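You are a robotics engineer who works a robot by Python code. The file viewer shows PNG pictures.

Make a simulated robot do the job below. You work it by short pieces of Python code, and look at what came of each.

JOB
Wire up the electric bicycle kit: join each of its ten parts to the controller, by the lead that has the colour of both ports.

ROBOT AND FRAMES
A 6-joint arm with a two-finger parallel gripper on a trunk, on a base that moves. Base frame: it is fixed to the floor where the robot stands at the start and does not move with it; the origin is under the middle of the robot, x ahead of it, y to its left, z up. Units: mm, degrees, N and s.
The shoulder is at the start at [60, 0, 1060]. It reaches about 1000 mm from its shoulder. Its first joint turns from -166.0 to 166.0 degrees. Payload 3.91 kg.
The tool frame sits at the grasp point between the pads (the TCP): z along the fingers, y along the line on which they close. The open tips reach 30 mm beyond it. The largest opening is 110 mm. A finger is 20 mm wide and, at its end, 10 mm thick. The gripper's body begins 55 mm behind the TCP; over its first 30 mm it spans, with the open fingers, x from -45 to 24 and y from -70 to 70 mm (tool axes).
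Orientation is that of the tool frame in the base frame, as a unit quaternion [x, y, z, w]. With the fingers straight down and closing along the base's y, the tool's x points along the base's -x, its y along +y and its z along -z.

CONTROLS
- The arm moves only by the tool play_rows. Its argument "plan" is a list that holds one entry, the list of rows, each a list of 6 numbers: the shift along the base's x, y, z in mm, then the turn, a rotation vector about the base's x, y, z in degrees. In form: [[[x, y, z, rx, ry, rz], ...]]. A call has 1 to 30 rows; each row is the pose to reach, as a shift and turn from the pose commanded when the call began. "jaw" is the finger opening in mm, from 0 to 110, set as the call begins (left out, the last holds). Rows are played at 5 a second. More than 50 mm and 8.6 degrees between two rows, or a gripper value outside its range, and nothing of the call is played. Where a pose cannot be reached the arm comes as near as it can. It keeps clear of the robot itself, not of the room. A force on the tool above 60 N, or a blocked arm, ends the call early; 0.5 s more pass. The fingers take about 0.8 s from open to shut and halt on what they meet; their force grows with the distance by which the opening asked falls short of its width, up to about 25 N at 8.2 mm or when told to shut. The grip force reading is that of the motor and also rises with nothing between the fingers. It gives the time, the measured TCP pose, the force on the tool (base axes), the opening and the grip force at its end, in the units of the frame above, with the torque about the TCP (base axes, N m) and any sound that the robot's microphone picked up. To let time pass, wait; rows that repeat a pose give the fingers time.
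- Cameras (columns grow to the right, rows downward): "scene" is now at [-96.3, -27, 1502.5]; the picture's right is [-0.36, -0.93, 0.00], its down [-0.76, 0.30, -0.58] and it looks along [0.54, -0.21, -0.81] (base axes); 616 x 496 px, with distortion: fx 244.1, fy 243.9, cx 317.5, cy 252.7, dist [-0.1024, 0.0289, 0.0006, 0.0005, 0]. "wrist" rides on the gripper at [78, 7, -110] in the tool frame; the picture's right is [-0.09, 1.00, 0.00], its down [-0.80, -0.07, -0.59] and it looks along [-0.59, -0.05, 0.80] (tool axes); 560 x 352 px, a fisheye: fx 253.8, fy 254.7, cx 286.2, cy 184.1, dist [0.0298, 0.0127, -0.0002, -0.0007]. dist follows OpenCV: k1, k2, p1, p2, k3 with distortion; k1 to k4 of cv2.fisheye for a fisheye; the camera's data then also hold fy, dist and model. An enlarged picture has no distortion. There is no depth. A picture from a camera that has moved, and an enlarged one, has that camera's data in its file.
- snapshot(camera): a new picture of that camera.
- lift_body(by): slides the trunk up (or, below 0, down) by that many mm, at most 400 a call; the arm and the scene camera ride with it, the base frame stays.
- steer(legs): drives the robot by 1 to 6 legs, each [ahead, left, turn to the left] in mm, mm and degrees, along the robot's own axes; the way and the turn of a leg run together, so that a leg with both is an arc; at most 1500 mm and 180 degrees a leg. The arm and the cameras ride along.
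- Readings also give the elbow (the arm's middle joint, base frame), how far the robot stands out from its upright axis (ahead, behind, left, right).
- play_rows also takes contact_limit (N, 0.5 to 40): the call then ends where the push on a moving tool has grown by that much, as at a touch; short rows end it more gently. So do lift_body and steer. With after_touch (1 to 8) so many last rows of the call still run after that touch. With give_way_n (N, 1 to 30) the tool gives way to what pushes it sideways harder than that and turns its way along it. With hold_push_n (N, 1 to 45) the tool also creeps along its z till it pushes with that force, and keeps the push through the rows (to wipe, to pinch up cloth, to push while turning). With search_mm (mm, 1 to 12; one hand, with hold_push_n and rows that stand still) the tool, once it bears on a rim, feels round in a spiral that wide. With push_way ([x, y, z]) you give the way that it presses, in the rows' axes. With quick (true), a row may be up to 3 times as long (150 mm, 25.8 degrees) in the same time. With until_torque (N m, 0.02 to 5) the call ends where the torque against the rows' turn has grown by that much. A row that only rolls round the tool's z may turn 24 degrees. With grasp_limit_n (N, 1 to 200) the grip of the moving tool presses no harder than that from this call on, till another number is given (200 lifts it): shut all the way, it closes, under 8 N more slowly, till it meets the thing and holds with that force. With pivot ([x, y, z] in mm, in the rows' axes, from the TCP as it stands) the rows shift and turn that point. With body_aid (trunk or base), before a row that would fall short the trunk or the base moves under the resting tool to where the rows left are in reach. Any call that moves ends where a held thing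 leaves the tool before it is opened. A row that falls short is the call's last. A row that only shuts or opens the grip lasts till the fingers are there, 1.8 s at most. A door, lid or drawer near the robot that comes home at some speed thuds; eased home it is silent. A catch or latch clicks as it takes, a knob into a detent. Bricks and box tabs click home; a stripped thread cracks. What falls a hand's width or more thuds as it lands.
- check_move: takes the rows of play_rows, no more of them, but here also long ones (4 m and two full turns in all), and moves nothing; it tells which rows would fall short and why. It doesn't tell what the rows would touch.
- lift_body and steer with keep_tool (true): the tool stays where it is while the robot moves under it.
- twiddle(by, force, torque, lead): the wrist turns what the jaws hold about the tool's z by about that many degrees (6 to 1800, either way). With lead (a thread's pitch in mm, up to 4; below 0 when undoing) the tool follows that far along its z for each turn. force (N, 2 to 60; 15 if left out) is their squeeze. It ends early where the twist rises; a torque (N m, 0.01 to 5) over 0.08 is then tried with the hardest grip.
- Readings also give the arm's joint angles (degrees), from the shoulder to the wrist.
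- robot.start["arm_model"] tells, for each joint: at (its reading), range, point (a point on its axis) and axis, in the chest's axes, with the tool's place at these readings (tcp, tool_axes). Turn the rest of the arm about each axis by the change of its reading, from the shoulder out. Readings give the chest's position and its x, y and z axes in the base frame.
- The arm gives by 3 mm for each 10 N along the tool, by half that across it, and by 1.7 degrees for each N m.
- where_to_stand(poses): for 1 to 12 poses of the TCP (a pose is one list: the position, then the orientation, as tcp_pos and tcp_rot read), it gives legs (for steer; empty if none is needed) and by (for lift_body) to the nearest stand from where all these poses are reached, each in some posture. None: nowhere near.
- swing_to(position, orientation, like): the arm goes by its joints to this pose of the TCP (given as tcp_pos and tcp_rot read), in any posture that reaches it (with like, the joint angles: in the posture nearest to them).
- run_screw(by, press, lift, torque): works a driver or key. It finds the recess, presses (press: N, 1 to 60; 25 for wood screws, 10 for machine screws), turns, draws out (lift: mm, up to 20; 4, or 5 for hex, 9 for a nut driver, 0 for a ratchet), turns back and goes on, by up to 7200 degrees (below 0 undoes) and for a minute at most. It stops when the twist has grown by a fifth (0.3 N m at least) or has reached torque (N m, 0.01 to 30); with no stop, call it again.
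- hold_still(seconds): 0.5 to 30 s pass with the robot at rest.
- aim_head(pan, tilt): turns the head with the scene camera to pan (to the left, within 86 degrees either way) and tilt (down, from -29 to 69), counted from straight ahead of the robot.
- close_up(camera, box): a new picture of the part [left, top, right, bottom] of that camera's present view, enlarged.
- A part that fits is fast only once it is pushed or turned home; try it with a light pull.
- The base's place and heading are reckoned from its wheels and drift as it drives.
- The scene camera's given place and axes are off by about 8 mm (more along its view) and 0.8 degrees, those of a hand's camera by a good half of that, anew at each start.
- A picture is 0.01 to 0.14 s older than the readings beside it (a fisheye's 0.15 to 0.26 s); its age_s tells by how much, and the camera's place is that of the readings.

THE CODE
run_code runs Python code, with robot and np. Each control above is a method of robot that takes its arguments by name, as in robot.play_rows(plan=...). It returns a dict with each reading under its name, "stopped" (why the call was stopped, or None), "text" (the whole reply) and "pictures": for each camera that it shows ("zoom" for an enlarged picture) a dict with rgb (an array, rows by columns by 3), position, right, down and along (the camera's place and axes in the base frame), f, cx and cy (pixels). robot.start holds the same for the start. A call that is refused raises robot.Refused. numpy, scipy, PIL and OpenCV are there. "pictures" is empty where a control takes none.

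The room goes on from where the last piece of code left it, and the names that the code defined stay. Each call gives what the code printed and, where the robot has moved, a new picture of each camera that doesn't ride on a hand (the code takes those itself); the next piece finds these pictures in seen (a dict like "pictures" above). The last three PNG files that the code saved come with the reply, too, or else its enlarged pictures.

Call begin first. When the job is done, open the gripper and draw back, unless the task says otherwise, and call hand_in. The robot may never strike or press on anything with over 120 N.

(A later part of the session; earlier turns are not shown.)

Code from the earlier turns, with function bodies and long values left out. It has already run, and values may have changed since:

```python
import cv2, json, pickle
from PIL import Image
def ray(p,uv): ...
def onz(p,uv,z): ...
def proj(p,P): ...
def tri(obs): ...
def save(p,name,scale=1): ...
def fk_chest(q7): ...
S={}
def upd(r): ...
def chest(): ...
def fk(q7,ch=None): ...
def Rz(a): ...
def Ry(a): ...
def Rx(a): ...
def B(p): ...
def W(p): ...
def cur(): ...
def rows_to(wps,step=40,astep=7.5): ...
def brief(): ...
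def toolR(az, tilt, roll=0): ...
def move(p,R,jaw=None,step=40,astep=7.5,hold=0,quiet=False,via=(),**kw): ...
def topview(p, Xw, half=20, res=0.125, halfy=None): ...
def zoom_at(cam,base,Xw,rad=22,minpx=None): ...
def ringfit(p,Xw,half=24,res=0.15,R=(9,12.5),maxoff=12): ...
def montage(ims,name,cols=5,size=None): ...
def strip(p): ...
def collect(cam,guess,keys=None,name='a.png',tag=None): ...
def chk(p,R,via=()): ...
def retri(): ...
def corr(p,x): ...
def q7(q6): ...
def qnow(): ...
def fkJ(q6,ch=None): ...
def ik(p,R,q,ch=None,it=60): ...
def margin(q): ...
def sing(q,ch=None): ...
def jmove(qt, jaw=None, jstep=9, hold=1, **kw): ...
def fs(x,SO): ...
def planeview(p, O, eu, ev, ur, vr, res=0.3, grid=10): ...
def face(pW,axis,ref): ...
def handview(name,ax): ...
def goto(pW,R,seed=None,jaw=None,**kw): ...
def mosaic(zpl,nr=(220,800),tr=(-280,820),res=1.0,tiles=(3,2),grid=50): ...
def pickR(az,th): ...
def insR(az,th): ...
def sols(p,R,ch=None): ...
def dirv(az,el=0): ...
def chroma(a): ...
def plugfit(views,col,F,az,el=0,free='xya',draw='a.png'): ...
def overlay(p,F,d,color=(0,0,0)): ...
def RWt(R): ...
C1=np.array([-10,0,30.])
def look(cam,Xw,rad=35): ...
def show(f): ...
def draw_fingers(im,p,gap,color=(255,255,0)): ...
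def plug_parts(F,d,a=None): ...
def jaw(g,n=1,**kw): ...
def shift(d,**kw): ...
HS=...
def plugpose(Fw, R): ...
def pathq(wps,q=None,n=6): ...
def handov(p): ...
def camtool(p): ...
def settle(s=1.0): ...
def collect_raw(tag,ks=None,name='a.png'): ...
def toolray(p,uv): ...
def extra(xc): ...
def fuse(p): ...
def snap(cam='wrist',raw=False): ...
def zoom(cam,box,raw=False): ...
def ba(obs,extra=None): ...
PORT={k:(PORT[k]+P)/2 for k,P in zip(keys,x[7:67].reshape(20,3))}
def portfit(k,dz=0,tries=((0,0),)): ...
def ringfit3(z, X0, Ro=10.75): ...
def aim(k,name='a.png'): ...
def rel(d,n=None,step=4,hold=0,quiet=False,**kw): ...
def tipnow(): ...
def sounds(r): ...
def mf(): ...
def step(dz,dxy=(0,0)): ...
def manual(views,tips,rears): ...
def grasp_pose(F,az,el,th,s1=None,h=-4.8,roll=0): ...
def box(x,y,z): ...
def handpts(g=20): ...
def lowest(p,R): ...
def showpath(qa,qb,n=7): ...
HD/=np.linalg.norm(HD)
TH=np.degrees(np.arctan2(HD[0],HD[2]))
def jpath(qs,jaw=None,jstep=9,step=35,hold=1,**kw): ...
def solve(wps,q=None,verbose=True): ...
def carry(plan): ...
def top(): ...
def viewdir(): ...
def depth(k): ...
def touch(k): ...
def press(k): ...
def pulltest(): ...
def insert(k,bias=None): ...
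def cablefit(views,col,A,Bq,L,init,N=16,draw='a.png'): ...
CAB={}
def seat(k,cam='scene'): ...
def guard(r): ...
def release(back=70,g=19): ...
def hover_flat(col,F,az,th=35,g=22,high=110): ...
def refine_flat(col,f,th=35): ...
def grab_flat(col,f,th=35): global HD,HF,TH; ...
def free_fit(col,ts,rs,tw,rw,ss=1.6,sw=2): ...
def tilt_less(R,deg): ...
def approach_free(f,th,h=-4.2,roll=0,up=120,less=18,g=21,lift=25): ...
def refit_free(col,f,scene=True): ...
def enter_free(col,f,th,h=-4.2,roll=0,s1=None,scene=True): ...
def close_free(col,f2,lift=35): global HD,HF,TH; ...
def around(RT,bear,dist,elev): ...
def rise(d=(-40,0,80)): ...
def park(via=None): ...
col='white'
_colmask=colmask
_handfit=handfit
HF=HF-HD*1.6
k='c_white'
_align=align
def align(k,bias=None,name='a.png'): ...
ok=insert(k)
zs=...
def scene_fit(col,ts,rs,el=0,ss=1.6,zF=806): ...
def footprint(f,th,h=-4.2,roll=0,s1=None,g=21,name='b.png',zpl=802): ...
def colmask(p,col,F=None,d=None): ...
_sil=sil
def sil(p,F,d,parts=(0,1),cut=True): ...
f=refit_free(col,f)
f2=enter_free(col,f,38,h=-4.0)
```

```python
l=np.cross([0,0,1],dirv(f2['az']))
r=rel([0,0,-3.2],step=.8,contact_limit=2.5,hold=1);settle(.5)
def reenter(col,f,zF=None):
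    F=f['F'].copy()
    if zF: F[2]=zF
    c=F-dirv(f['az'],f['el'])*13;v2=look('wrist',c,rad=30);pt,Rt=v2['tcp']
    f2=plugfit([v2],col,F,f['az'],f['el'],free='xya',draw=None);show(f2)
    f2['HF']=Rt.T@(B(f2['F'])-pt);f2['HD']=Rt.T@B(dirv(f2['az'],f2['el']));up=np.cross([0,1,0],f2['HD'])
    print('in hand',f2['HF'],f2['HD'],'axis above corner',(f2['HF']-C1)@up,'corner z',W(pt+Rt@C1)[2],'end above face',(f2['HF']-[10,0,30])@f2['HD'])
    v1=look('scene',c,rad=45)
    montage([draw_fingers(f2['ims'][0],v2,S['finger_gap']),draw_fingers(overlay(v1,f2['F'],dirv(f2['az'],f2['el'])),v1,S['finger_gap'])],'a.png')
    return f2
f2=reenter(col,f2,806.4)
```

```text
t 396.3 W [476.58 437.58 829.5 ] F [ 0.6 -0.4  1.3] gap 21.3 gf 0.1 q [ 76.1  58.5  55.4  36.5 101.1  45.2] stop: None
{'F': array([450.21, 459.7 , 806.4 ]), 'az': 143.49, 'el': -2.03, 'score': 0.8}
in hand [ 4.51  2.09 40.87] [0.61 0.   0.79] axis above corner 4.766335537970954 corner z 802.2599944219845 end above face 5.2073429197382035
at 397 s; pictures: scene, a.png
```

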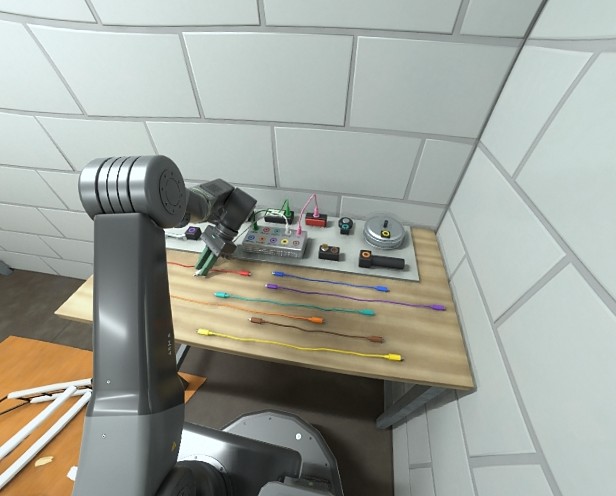

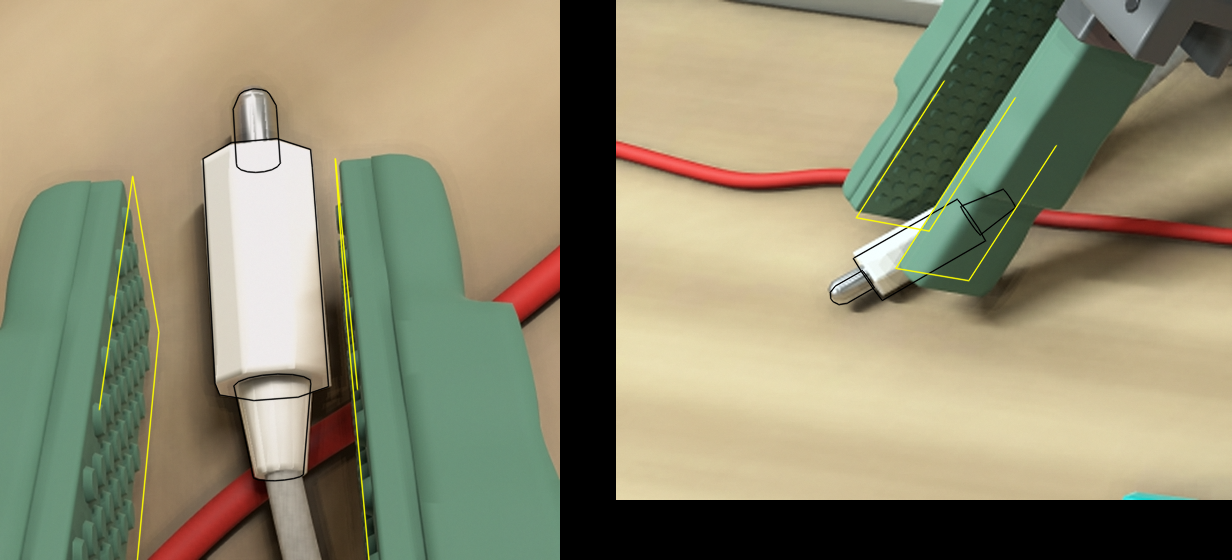

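```python
close_free(col,f2)
k='p_white';RT=PORT['c_white']+[0,0,37]
plan=[([490,460,900],-35,0),(around(RT,115,300,20),-35,20),(around(RT,92,305,28),-35,32),(around(RT,68,300,30),-35,TH),([741,430,925],-35,TH),(PORT[k]+[0,0,26],-35,TH)]
qs=carry(plan)
```

```text
t 398.0 W [477.65 439.64 830.8 ] F [ 0.2 -1.4  0.5] gap 11.4 gf 25.3 q [ 76.1  58.4  55.3  36.5 101.3  45.3] stop: None
t 400.2 W [485.37 432.89 864.5 ] F [ 0.4 -0.2 -0.7] gap 11.4 gf 25.1 q [ 76.7  56.2  53.2  36.8 105.   47.5] stop: None
slip [ 0.26 -0.45]
finger end above the face 5.459506051477269 TH 37.92053547837901
[61. 37. 69. -0. 74. 64.] sing 109 lowz 837 maxn 594
[ 53.  34.  70. -20.  70.  77.] sing 100 lowz 911 maxn 545
[ 54.  45.  50. -31.  75.  76.] sing 85 lowz 964 maxn 644
[ 60.  58.  28. -35.  78.  67.] sing 60 lowz 1003 maxn 750
[ 63.  58.  41. -37.  66.  73.] sing 60 lowz 930 maxn 757
[ 64.  59.  47. -38.  60.  76.] sing 72 lowz 890 maxn 757
at 401 s; pictures: scene, b.png
```

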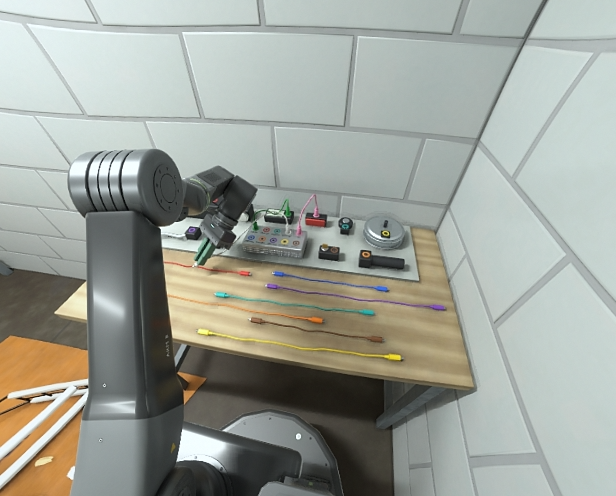

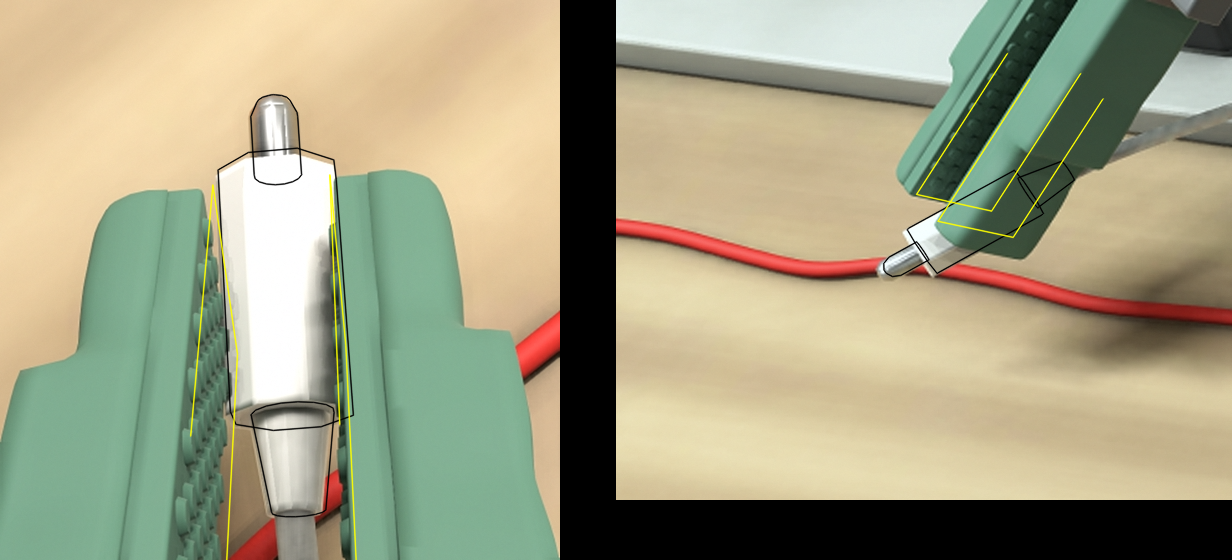

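```python
HF=HF-HD*0.7
guard(jpath(qs[:4],step=12,contact_limit=4));settle(.5)
zs=look('scene',[680,330,900],rad=170);save(zs,'b.png',1.3)
guard(jpath(qs[4:],step=8,contact_limit=4))
Rv=insR(-35,TH);move(plugpose(PORT[k]+[0,0,22],Rv),Rv,hold=2);settle(.5)
X,tip,z=aim(k)
zw=snap();save(zw,'c.png',2)
```

```text
t 411.7 W [ 611.15  503.03 1033.4 ] F [ 0.   0.2 -0.2] gap 11.4 gf 25.1 q [ 54.4  45.3  50.1 -31.   74.7  75.5] stop: None
t 417.1 W [ 714.81  475.86 1042.  ] F [-0.8  0.2 -0.4] gap 11.4 gf 24.8 q [ 59.9  58.   28.1 -35.1  77.5  67.2] stop: None
t 423.4 W [720.41 423.35 919.6 ] F [-0.1 -0.3  0. ] gap 11.4 gf 25.0 q [ 64.2  58.6  46.6 -38.   59.8  75.4] stop: None
t 424.2 W [724.45 422.84 916.1 ] F [0. 0. 0.] gap 11.4 gf 25.3 q [ 64.4  59.1  46.5 -38.3  59.1  75.8] stop: None
port: plane [ 0.23 -1.36  0.  ] 3d [-0.29 -0.93  0.44] n 120 | tip-port3d [ 1.34  1.09 13.89] tip-map [ 1.05  0.16 14.33] axis [ 0.  0. -1.]
at 425 s; pictures: scene, b.png, a.png, c.png
```

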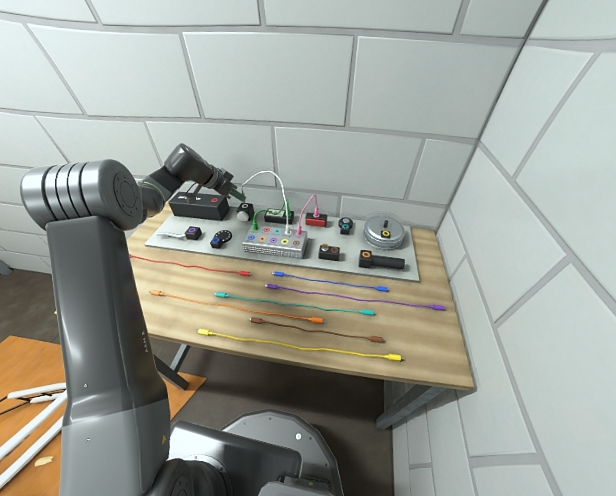

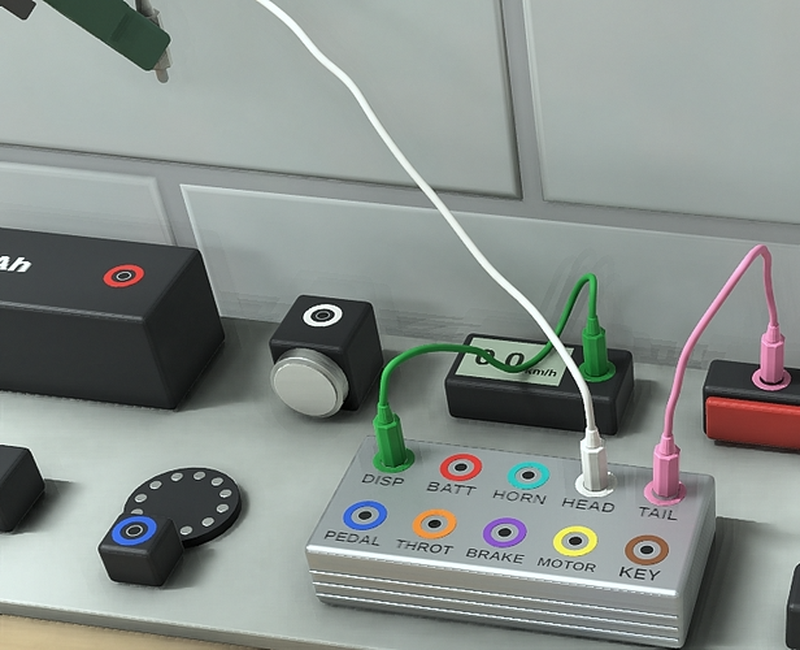

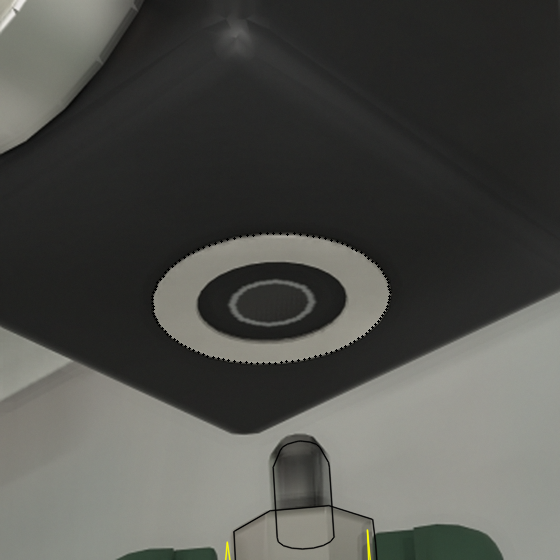

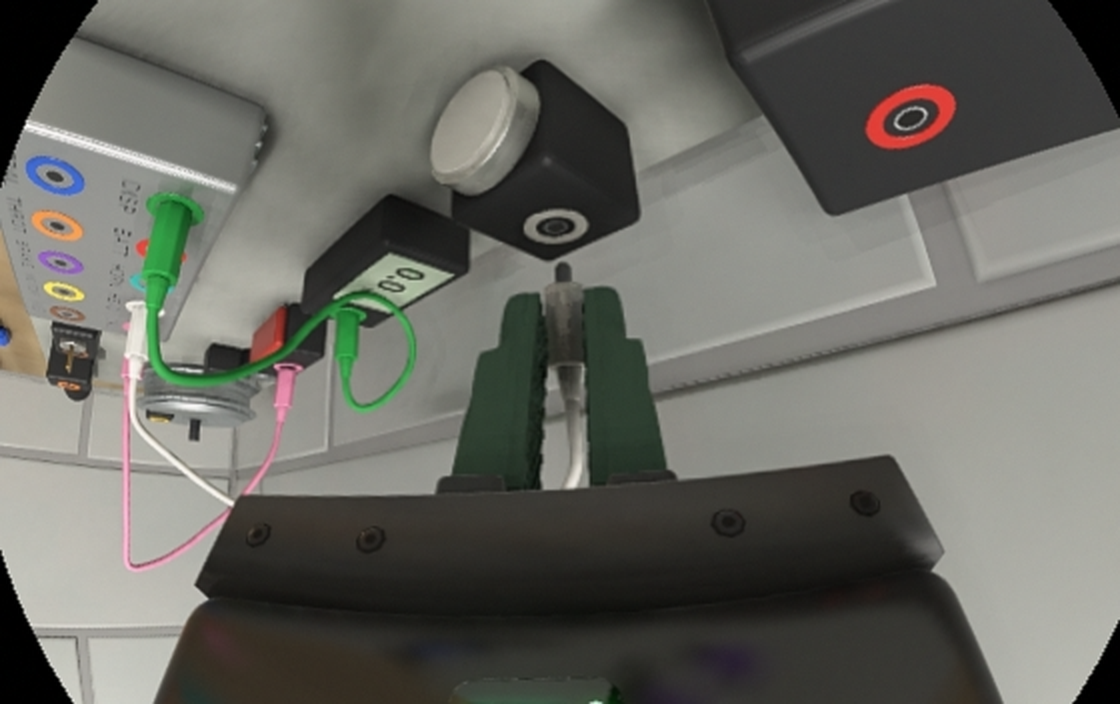

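```python
ok=insert(k)
if ok:
    release();rise((-40,25,50));settle(.5)
    zw=snap();save(zw,'b.png',2)
    park()
    zs=look('scene',[660,300,890],rad=180);save(zs,'c.png',1.6)
```

```text
port: plane [ 0.23 -1.36  0.  ] 3d [-0.28 -0.94  0.43] n 120 | tip-port3d [ 1.1   0.77 13.9 ] tip-map [ 0.82 -0.17 14.33] axis [ 0.  0. -1.]
port: plane [-0.65 -1.6   0.  ] 3d [-0.49 -1.72 -0.08] n 110 | tip-port3d [-1.19  1.22  4.24] tip-map [-1.68 -0.5   4.16] axis [ 0.  0. -1.]
touch: tip [-1.17 -0.31 -3.51] F [-0.08 -0.7   0.43] stopped []
  dz -4 tip [-1.08 -0.46 -3.2 ] F [-1.   -1.02  6.38] []
  dz -1.6 tip [-1.45 -1.26 -3.27] F [-0.87 -1.54  8.52] []
  dz -1.6 tip [-1.37 -1.15 -3.77] F [-0.96 -1.42  9.73] []
  dz -1.6 tip [-0.67 -1.26 -5.2 ] F [-1.1  -1.5  11.89] []
  dz -1.6 tip [-0.61  0.17 -8.54] F [-0.95 -0.13  9.21] ['heard: snap']
  dz -1.6 tip [ -2.03   0.17 -10.17] F [-0.91 -0.95 10.81] []
  dz -1.6 tip [ -2.     0.05 -10.27] F [-1.39 -1.64 13.45] []
  dz 6.1 tip [ -2.04   0.28 -10.2 ] F [-0.17 -1.05  2.87] []
  dz 1.0 tip [ -2.     0.2  -10.16] F [-0.05 -0.79  2.06] []
  dz 1.0 tip [ -2.06   0.19 -10.13] F [-0.27 -0.89  0.32] []
  dz 1.0 tip [ -2.13   0.28 -10.19] F [-0.55 -0.37 -3.07] []
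  dz -1.0 tip [ -2.11   0.27 -10.13] F [-0.74 -0.85 -1.57] []
holds
final tip [-1.89  0.18 -9.33]
t 444.3 W [722.67 422.75 892.7 ] F [ 0.6  0.  -0.1] gap 19.6 gf 0.2 q [ 64.4  60.1  48.4 -39.3  57.1  77.9] stop: None
t 447.7 W [686.56 447.54 948.3 ] F [-0.6  0.5  0.5] gap 19.6 gf 0.0 q [ 61.1  53.9  51.4 -38.6  61.6  78.3] stop: None
t 451.0 W [648.   471.98 998.2 ] F [ 0.5  0.3 -0.1] gap 19.6 gf 0.0 q [ 57.5  48.4  53.5 -38.1  66.5  79.1] stop: None
t 454.2 W [ 329.61  561.73 1082.  ] F [-0.1 -0.4  0.2] gap 19.6 gf 0.0 q [40.3 20.7 69.8  0.  89.2 49.1] stop: None
at 455 s; pictures: scene, a.png, b.png, c.png
```

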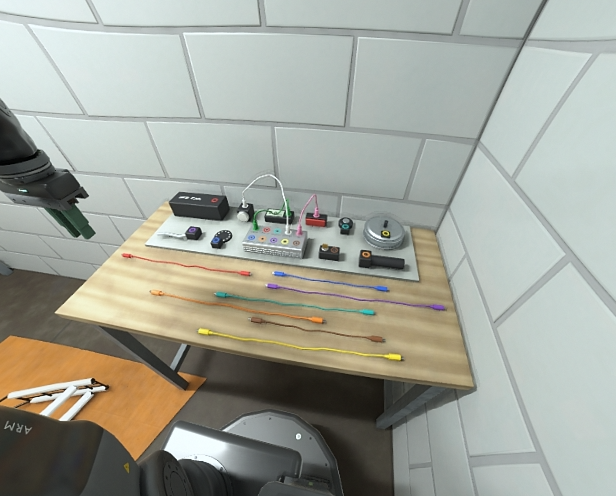

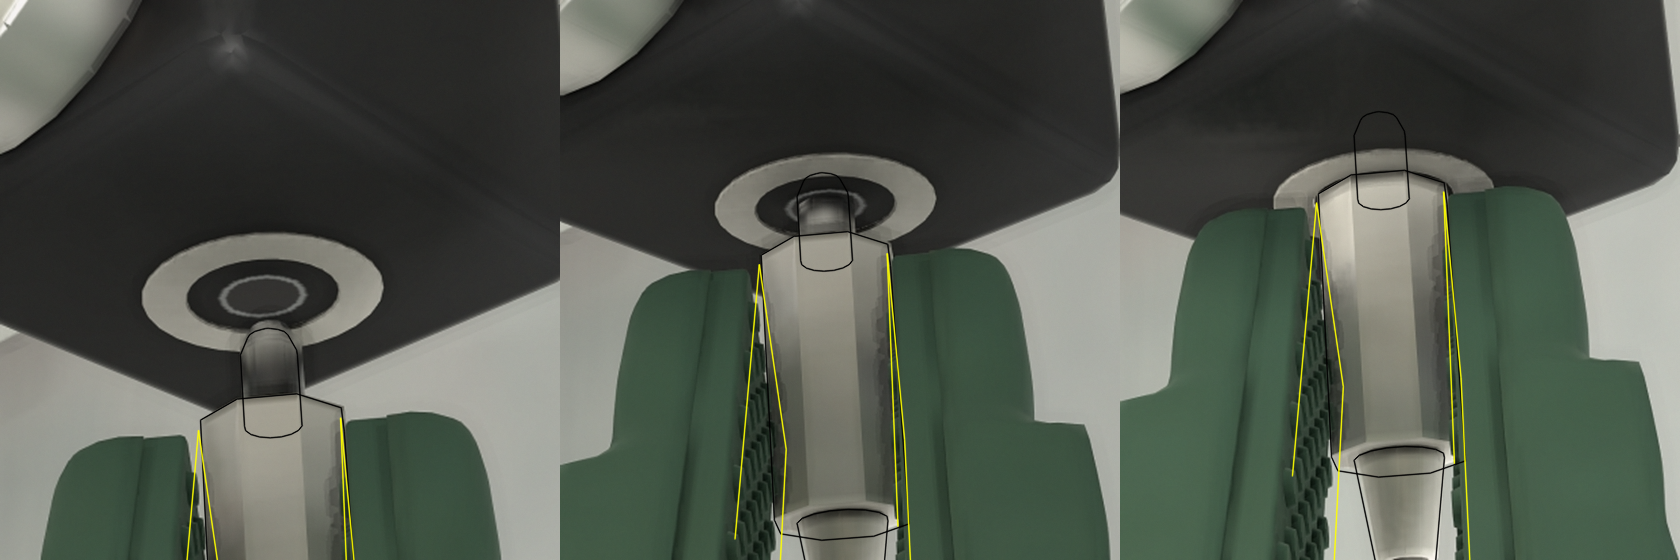

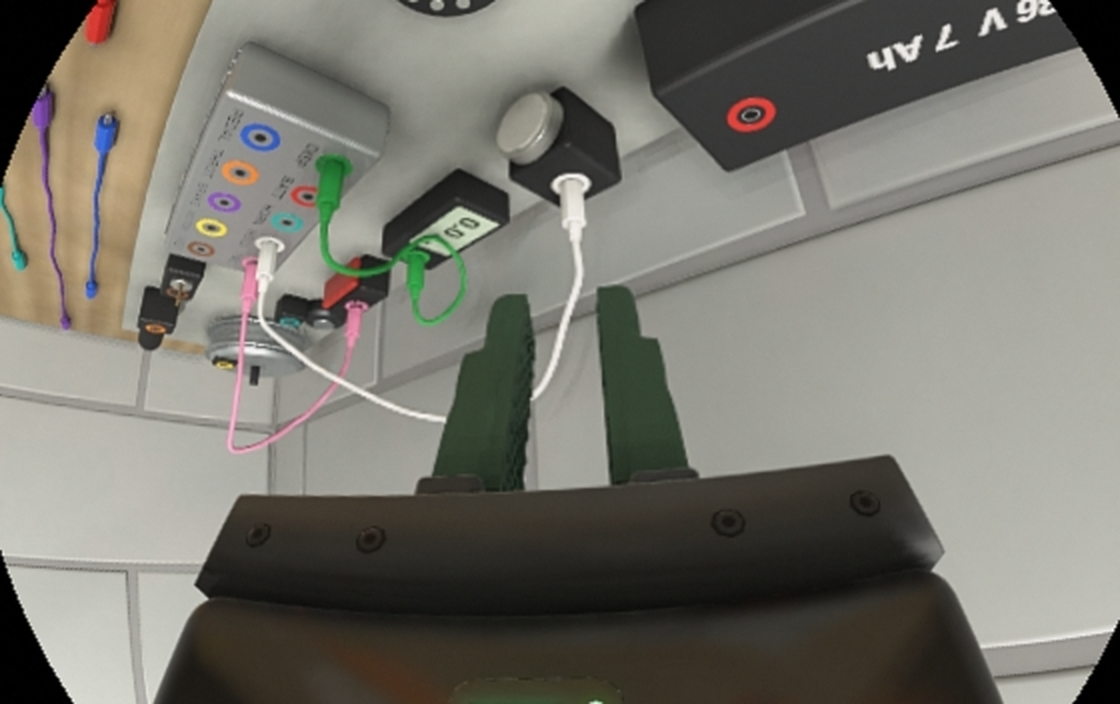

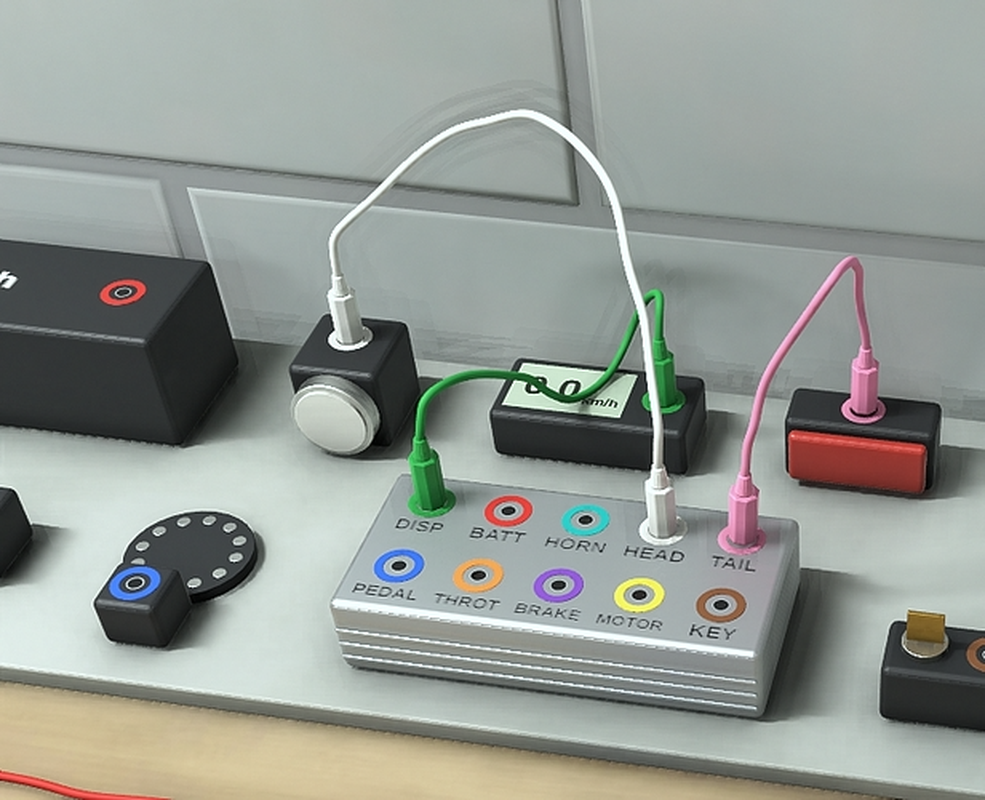

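```python
CAB['white']=cablefit([zs,zw],'white',PORT['c_white']+[0,0,37],PORT['p_white']+[0,0,37],347,[[650,240,970],[700,310,1000],[735,385,950]],draw=None);print(CAB['white'].round(0))
col='red'
f,ph,R,qg=hover_flat(col,[482,302,806],-88)
jpath([qg],jaw=22);move(ph,R,hold=1)
f=refine_flat(col,f)
grab_flat(col,f)
k='c_red'
qs=carry([([470,330,875],90,-20),([420,310,878],80,20),([385,235,878],70,TH),([470,235,882],55,TH),([555,265,888],30,TH),(PORT[k]+[0,0,28],12,TH)])
```

```text
[[ 636.  223.  889.]
 [ 638.  222.  912.]
 [ 639.  223.  935.]
 [ 642.  227.  956.]
 [ 648.  233.  978.]
 [ 657.  250.  996.]
 [ 657.  274.  999.]
 [ 659.  297.  998.]
 [ 665.  319. 1003.]
 [ 681.  335. 1001.]
 [ 688.  348.  983.]
 [ 696.  363.  968.]
 [ 715.  381.  963.]
 [ 733.  392.  952.]
 [ 742.  397.  933.]
 [ 743.  408.  915.]
 [ 741.  410.  895.]]
{'F': array([483.3 , 304.59, 806.  ]), 'az': -88.64, 'el': 0.0, 'score': 0.89}
t 458.3 W [480.03 356.91 964.3 ] F [-0.6 -0.1 -0.6] gap 22.3 gf 0.0 q [ 56.2  43.7  76.4 -44.   94.8 -47.6] stop: None
t 459.6 W [481.99 357.62 853.9 ] F [0.8 1.3 0.5] gap 22.3 gf 0.1 q [ 56.2  52.6  80.5 -44.5  85.5 -38.3] stop: None
{'F': array([482.91, 304.18, 806.  ]), 'az': -88.38, 'el': 0.0, 'score': 0.98}
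{'F': array([483.7, 303.3, 806. ]), 'az': -88.48, 'el': 0.0, 'score': 0.99}
corr [  0.92  -0.81 -14.79]
corner z 800.2847693703392 True
{'F': array([483.89, 303.06, 806.28]), 'az': -88.41, 'el': 0.0, 'score': 0.99}
in hand [ 3.97 -0.19 39.53] [ 0.57 -0.    0.82]
t 466.8 W [482.74 338.29 825.4 ] F [-0.5  1.1  2.5] gap 11.3 gf 24.4 q [ 57.9  54.6  82.9 -45.9  81.7 -36.1] stop: None
t 468.3 W [483.66 341.18 861.3 ] F [0.8 0.2 0.8] gap 11.2 gf 24.8 q [ 57.5  51.5  81.8 -45.3  84.7 -38.9] stop: None
slip [ 0.52 -0.52]
finger end above the face 4.877142651392845 TH 34.915703180456966
[ 64.  36.  82. -19.  72. -57.] sing 109 lowz 834 maxn 540
[ 84.  25.  91.  22.  61. -85.] sing 105 lowz 872 maxn 526
[ 104.   22.   97.   40.   63. -104.] sing 105 lowz 881 maxn 474
[100.  27.  90.  40.  55. -87.] sing 94 lowz 883 maxn 498
[ 89.  30.  86.  28.  37. -49.] sing 65 lowz 885 maxn 571
[81. 37. 79.  4. 29. -6.] sing 52 lowz 885 maxn 645
at 469 s; pictures: scene, a.png
```

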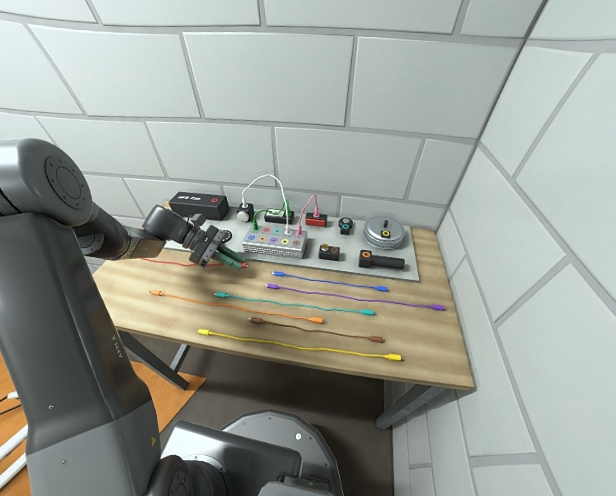

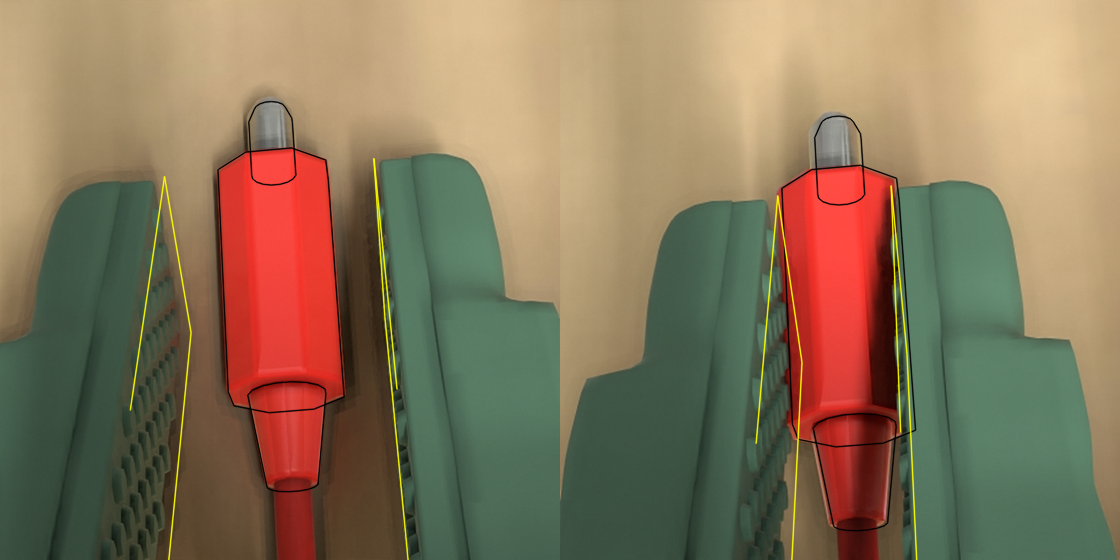

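```python
def first_end(k,qs,az,view,nguard=2,up=(-35,0,60)):
    jpath(qs[:-nguard],step=20);guard(jpath(qs[-nguard:],step=10,contact_limit=4))
    Rv=insR(az,TH);move(plugpose(PORT[k]+[0,0,22],Rv),Rv,hold=2);settle(.5)
    ok=insert(k)
    global zw,zs
    if ok:
        release();rise(up);settle(.5)
    zw=snap();save(zw,'b.png',2)
    zs=look('scene',view,rad=190);save(zs,'c.png',1.6)
    return ok
ok=first_end(k,qs,12,[520,440,850])
```

```text
t 474.2 W [457.4  218.94 916.8 ] F [0.  0.6 0.1] gap 11.2 gf 24.9 q [ 99.8  26.7  89.6  39.7  54.5 -86.3] stop: None
t 482.2 W [613.75 287.94 915.6 ] F [ 0.  -0.3  0.3] gap 11.2 gf 24.7 q [80.8 37.5 79.1  4.2 28.3 -6.9] stop: None
t 482.9 W [616.58 291.45 908.6 ] F [0.5 0.  0. ] gap 11.2 gf 24.6 q [80.4 38.2 79.1  3.2 27.6 -5.2] stop: None
port: plane [-0.28 -1.32  0.  ] 3d [ 0.42 -1.23 -0.39] n 120 | tip-port3d [ 0.27  1.27 12.8 ] tip-map [ 0.69  0.04 12.41] axis [ 0. -0. -1.]
port: plane [-0.83 -1.12  0.  ] 3d [ 0.62 -0.93 -0.81] n 111 | tip-port3d [-1.07 -0.43  4.07] tip-map [-0.45 -1.35  3.26] axis [ 0. -0. -1.]
touch: tip [-0.06 -0.07 -2.87] F [ 2.29 -1.53 -0.58] stopped []
  dz -4 tip [-0.   0.2 -4.4] F [ 2.63 -1.09  5.86] []
  dz -1.6 tip [ 0.85 -0.28 -4.71] F [ 1.89 -1.22  8.69] []
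  dz -1.6 tip [ 0.72 -0.42 -5.25] F [ 1.54 -1.14 10.25] []
  dz -1.6 tip [-0.64 -0.63 -6.86] F [-1.35 -1.69 12.09] []
  dz -1.6 tip [-0.2   0.16 -8.16] F [ 1.95 -1.18  8.83] ['heard: snap']
  dz -1.6 tip [-0.88 -0.46 -8.66] F [ 1.97 -1.11 10.25] []
  dz -1.6 tip [-0.85 -0.43 -8.61] F [ 1.3  -1.3  12.96] []
  dz 5.8 tip [-0.97 -0.44 -8.69] F [ 2.91 -1.18  2.57] []
  dz 1.0 tip [-0.91 -0.63 -8.61] F [ 3.21 -1.37  0.3 ] []
  dz 1.0 tip [-0.86 -0.55 -8.61] F [ 3.74 -1.73 -1.36] []
  dz 1.0 tip [-1.05 -0.44 -8.68] F [ 3.79 -1.11 -3.37] []
  dz -1.0 tip [-1.05 -0.44 -8.68] F [ 4.2  -1.38 -2.99] []
holds
final tip [-1.26 -0.24 -9.29]
t 503.6 W [615.02 290.1  888.  ] F [-0.1 -0.2  0. ] gap 19.2 gf 0.0 q [80.6 39.9 80.   3.9 25.2 -6. ] stop: None
t 506.8 W [575.16 283.22 944.1 ] F [-1.   0.1 -0.1] gap 19.2 gf 0.1 q [80.7 31.  84.2  3.5 29.9 -5.6] stop: None
t 510.0 W [ 541.11  282.53 1003.3 ] F [-0.5 -0.4  0.7] gap 19.2 gf 0.0 q [80.1 23.  85.4  2.3 36.7 -3.8] stop: None
at 511 s; pictures: scene, a.png, b.png, c.png
```

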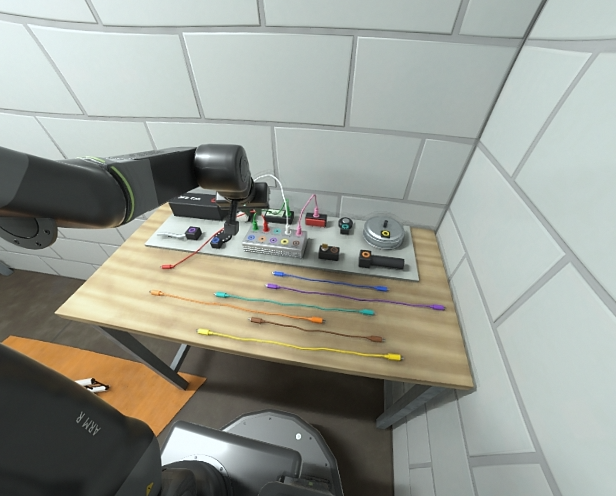

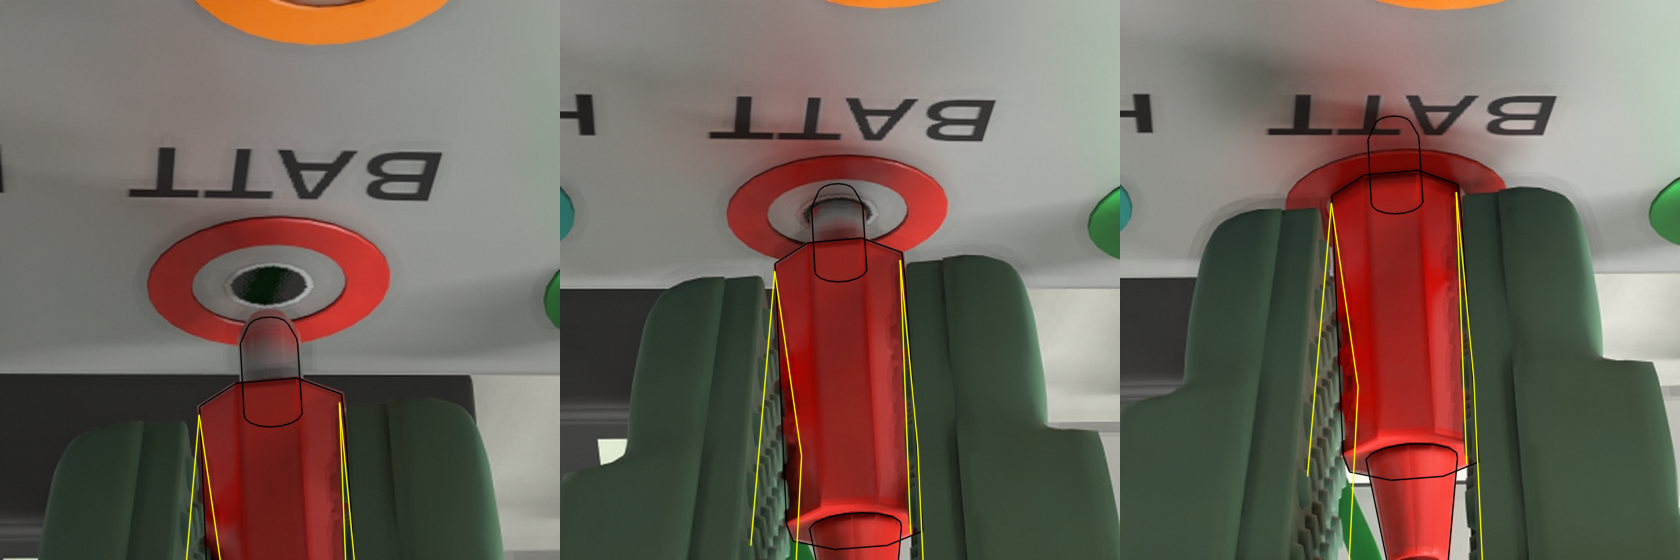

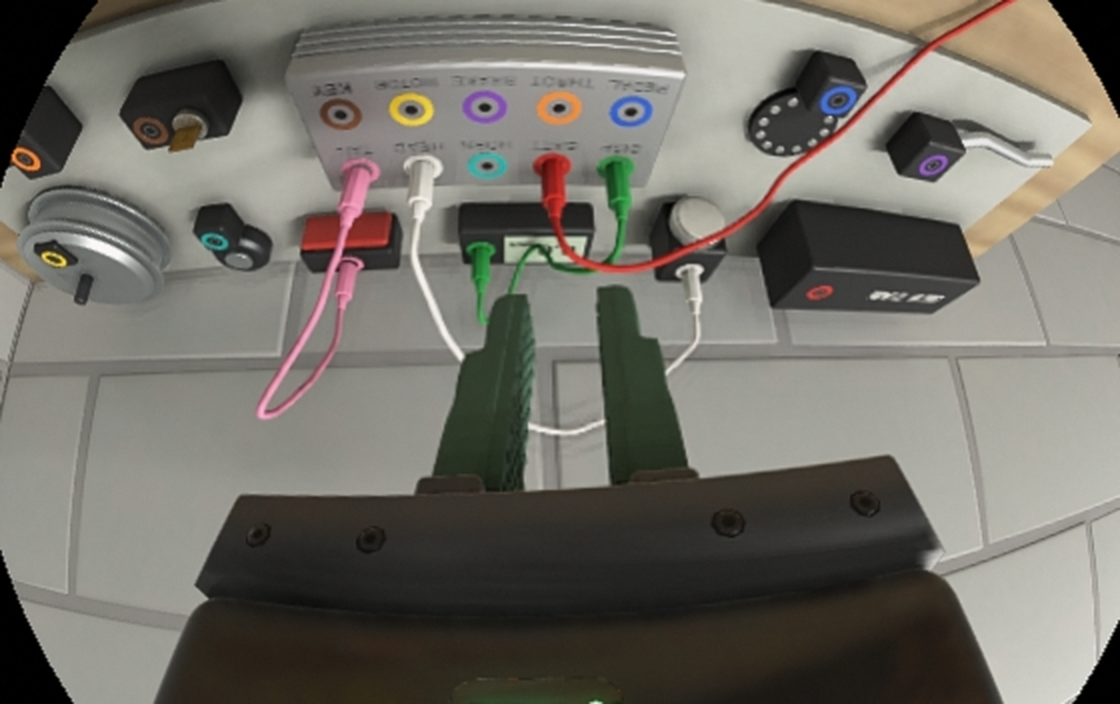

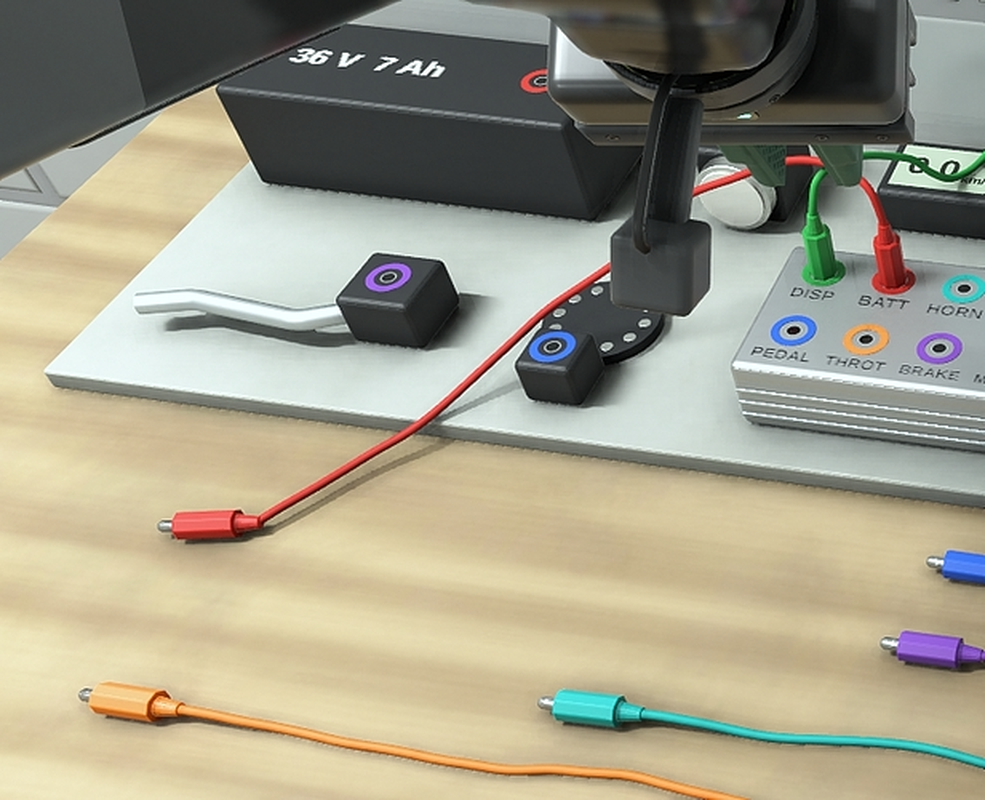

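```python
f=scene_fit(col,(158,526),(259,522))
approach_free(f,35,h=-5.2,less=15,g=22,up=130)
f=refine_flat(col,f)
grab_flat(col,f)
k='p_red';RT=PORT['c_red']+[0,0,37]
plan=[([480,585,900],-60,0),(around(RT,108,330,18),-50,20),(around(RT,88,335,27),-40,30),(around(RT,72,325,28),-35,TH),([730,540,945],-35,TH),(PORT[k]+[0,0,26],-35,TH)]
qs=carry(plan)
```

```text
[456.84 582.31 806.  ] 103.98072777043694 44.61396291610759
{'F': array([456.2 , 581.85, 806.  ]), 'az': 104.7, 'el': 0.0, 'score': 0.89}
[80. 22. 83.  2. 40. -4.] sing 61 lowz 974 maxn 571
[69. 36. 66. 41. 77. 86.] sing 66 lowz 938 maxn 570
[73. 46. 71. 55. 73. 69.] sing 118 lowz 850 maxn 552
[75. 49. 71. 59. 73. 64.] sing 118 lowz 821 maxn 551
t 514.5 W [472.12 520.66 977.1 ] F [ 1.   0.3 -0.4] gap 22.3 gf 0.1 q [69.1 36.  65.7 40.7 77.3 86.8] stop: None
t 520.1 W [471.6  519.56 846.4 ] F [0.  0.  0.7] gap 22.3 gf 0.0 q [74.6 49.3 71.4 58.9 73.  63.5] stop: None
{'F': array([455.46, 581.62, 806.  ]), 'az': 104.41, 'el': 0.0, 'score': 0.49}
Traceback (most recent call last):
  File "code81", line 4, in <module>
    f=refine_flat(col,f)
  File "code59", line 21, in refine_flat
    assert f2['score']>.5 and np.linalg.norm(f2['F']-f['F'])<6
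           ^^^^^^^^^^^^^^^^^^^^^^^^^^^^^^^^^^^^^^^^^^^^^^^^^^^
AssertionError
at 521 s; pictures: scene, a.png
```

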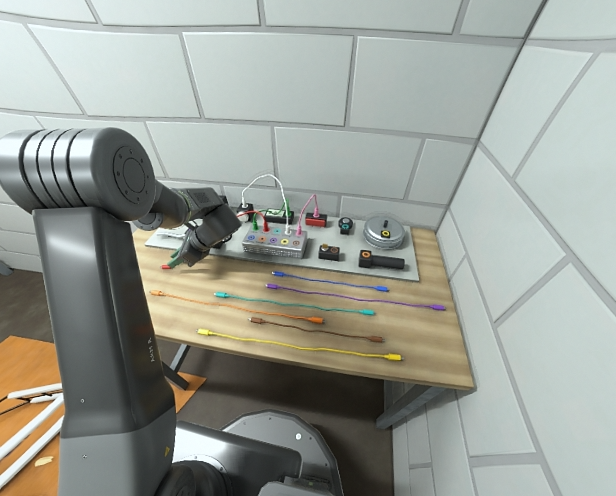

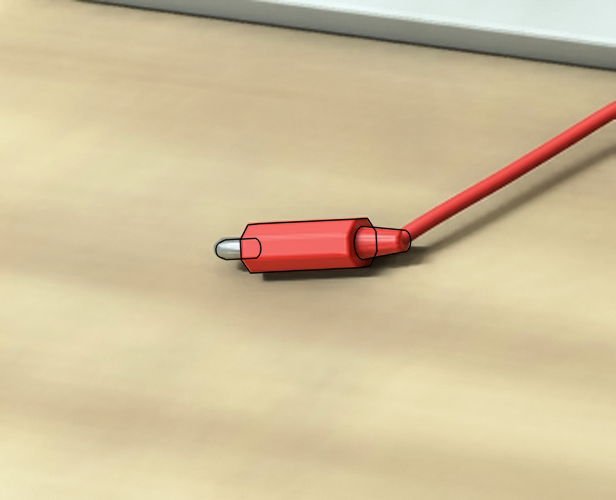

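```python
HS['red']=(340,378,.3,1,.2)
f_=plugfit([look('wrist',f['F']-dirv(f['az'])*13,rad=32)],col,f['F'],f['az'],draw='b.png');show(f_)
assert f_['score']>.75
grab_flat(col,f_)
k='p_red';RT=PORT['c_red']+[0,0,37]
plan=[([480,585,900],-60,0),(around(RT,108,330,18),-50,20),(around(RT,88,335,27),-40,30),(around(RT,72,325,28),-35,TH),([730,540,945],-35,TH),(PORT[k]+[0,0,26],-35,TH)]
qs=carry(plan)
```

```text
{'F': array([455.46, 581.71, 806.  ]), 'az': 104.37, 'el': 0.0, 'score': 0.99}
{'F': array([455.9 , 582.49, 806.  ]), 'az': 104.3, 'el': 0.0, 'score': 0.98}
corr [ -0.02  -1.08 -13.67]
corner z 799.829071375583 True
{'F': array([456.17, 581.96, 805.83]), 'az': 104.28, 'el': 0.0, 'score': 0.99}
in hand [ 4.25  0.41 39.87] [0.57 0.   0.82]
t 527.8 W [463.85 547.21 825.2 ] F [-0.5 -0.2  0.4] gap 11.1 gf 25.4 q [71.9 51.1 72.1 61.  69.3 63.4] stop: None
t 529.2 W [465.41 543.68 861.  ] F [ 0.2  0.2 -0.7] gap 11.0 gf 24.7 q [72.2 47.6 71.7 59.6 71.4 66.9] stop: None
slip [ 0.44 -0.41]
finger end above the face 5.222997876249144 TH 35.018481823803874
[50. 43. 58. -0. 78. 99.] sing 102 lowz 832 maxn 545
[ 46.  49.  45. -20.  87.  95.] sing 87 lowz 910 maxn 577
[ 49.  61.  17. -30.  95.  76.] sing 48 lowz 963 maxn 665
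Traceback (most recent call last):
  File "code82", line 8, in <module>
    qs=carry(plan)
  File "code49", line 33, in carry
    def carry(plan): return solve([(plugpose(P,insR(a,t)),insR(a,t)) for P,a,t in plan])
                            ~~~~~^^^^^^^^^^^^^^^^^^^^^^^^^^^^^^^^^^^^^^^^^^^^^^^^^^^^^^^
  File "code49", line 27, in solve
    assert best is not None,('no ik',p,qq)
           ^^^^^^^^^^^^^^^^
AssertionError: ('no ik', array([ 707.77,  578.54, 1041.27]), array([ 53.25,  79.18, -17.29, -33.57, 102.65,  59.  ]))
at 530 s; pictures: scene, b.png, a.png
```

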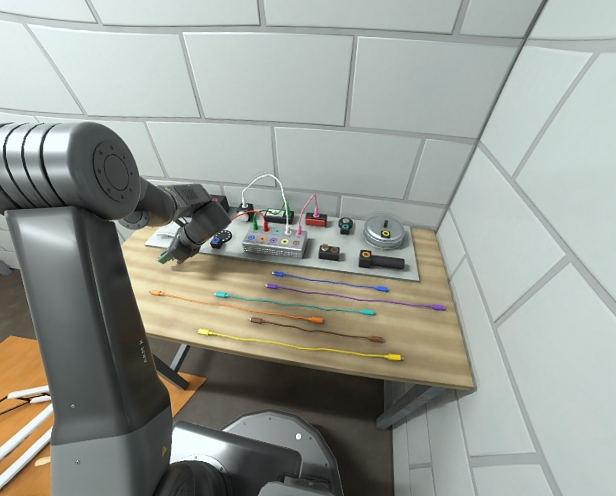

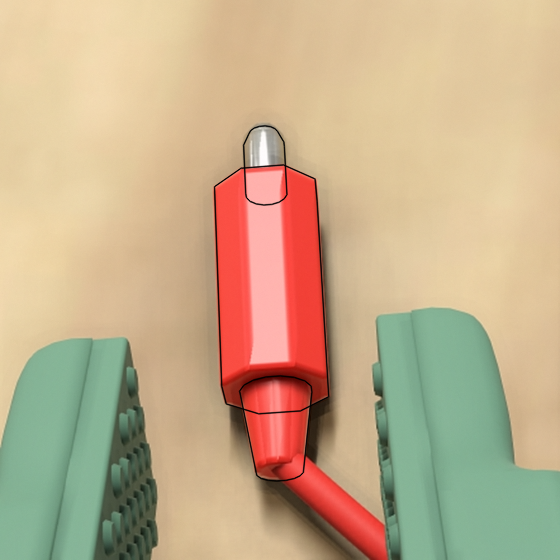

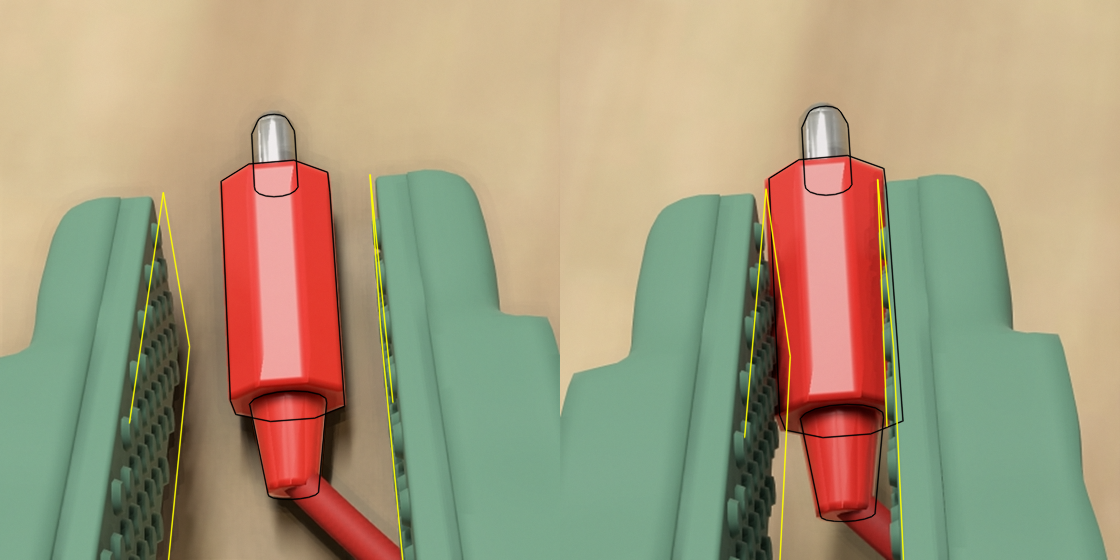

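```python
plan=[([480,585,900],-55,0),(around(RT,108,325,18),-35,25),(around(RT,88,325,25),-18,42),(around(RT,73,315,25),-12,48),([728,530,940],-12,TH+3),(PORT[k]+[0,0,26],-15,TH)]
qs=carry(plan)
guard(jpath(qs[:1],step=20))
guard(jpath(qs[1:4],step=12,contact_limit=4));settle(.5)
zs=look('scene',[680,380,920],rad=190);save(zs,'b.png',1.3)
guard(jpath(qs[4:],step=8,contact_limit=4))
Rv=insR(-15,TH);move(plugpose(PORT[k]+[0,0,22],Rv),Rv,hold=2);settle(.5)
X,tip,z=aim(k)
zw=snap();save(zw,'c.png',2)
```

```text
[50. 43. 58. -0. 78. 94.] sing 102 lowz 832 maxn 545
[ 45.  45.  55. -25.  77.  85.] sing 91 lowz 910 maxn 559
[ 48.  49.  51. -40.  63.  73.] sing 77 lowz 961 maxn 655
[ 53.  53.  47. -44.  53.  67.] sing 67 lowz 989 maxn 725
[ 58.  55.  43. -31.  56.  55.] sing 67 lowz 945 maxn 737
[ 58.  58.  42. -29.  57.  57.] sing 71 lowz 908 maxn 741
t 532.6 W [480.81 582.94 941.2 ] F [-0.6 -0.1  0. ] gap 11.0 gf 24.8 q [50.1 43.4 58.2  0.2 78.4 94. ] stop: None
t 542.8 W [ 691.48  573.99 1017.4 ] F [ 0.  -0.4 -0.2] gap 11.0 gf 25.0 q [ 53.3  52.8  47.  -44.1  52.9  66.9] stop: None
t 547.6 W [709.2  526.42 941.5 ] F [-0.1 -0.5  0.4] gap 11.0 gf 25.1 q [ 58.5  57.8  42.6 -29.4  56.9  57.1] stop: None
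t 548.4 W [711.   523.94 935.6 ] F [-0.3 -0.2 -0.8] gap 11.0 gf 24.9 q [ 58.6  58.3  42.8 -29.6  56.3  57.3] stop: None
port: plane [-1.12 -1.48  0.  ] 3d [-0.29 -1.77 -0.55] n 120 | tip-port3d [ 0.11  0.61 13.06] tip-map [-0.19 -1.16 12.5 ] axis [ 0.  0. -1.]
at 549 s; pictures: scene, b.png, a.png, c.png
```

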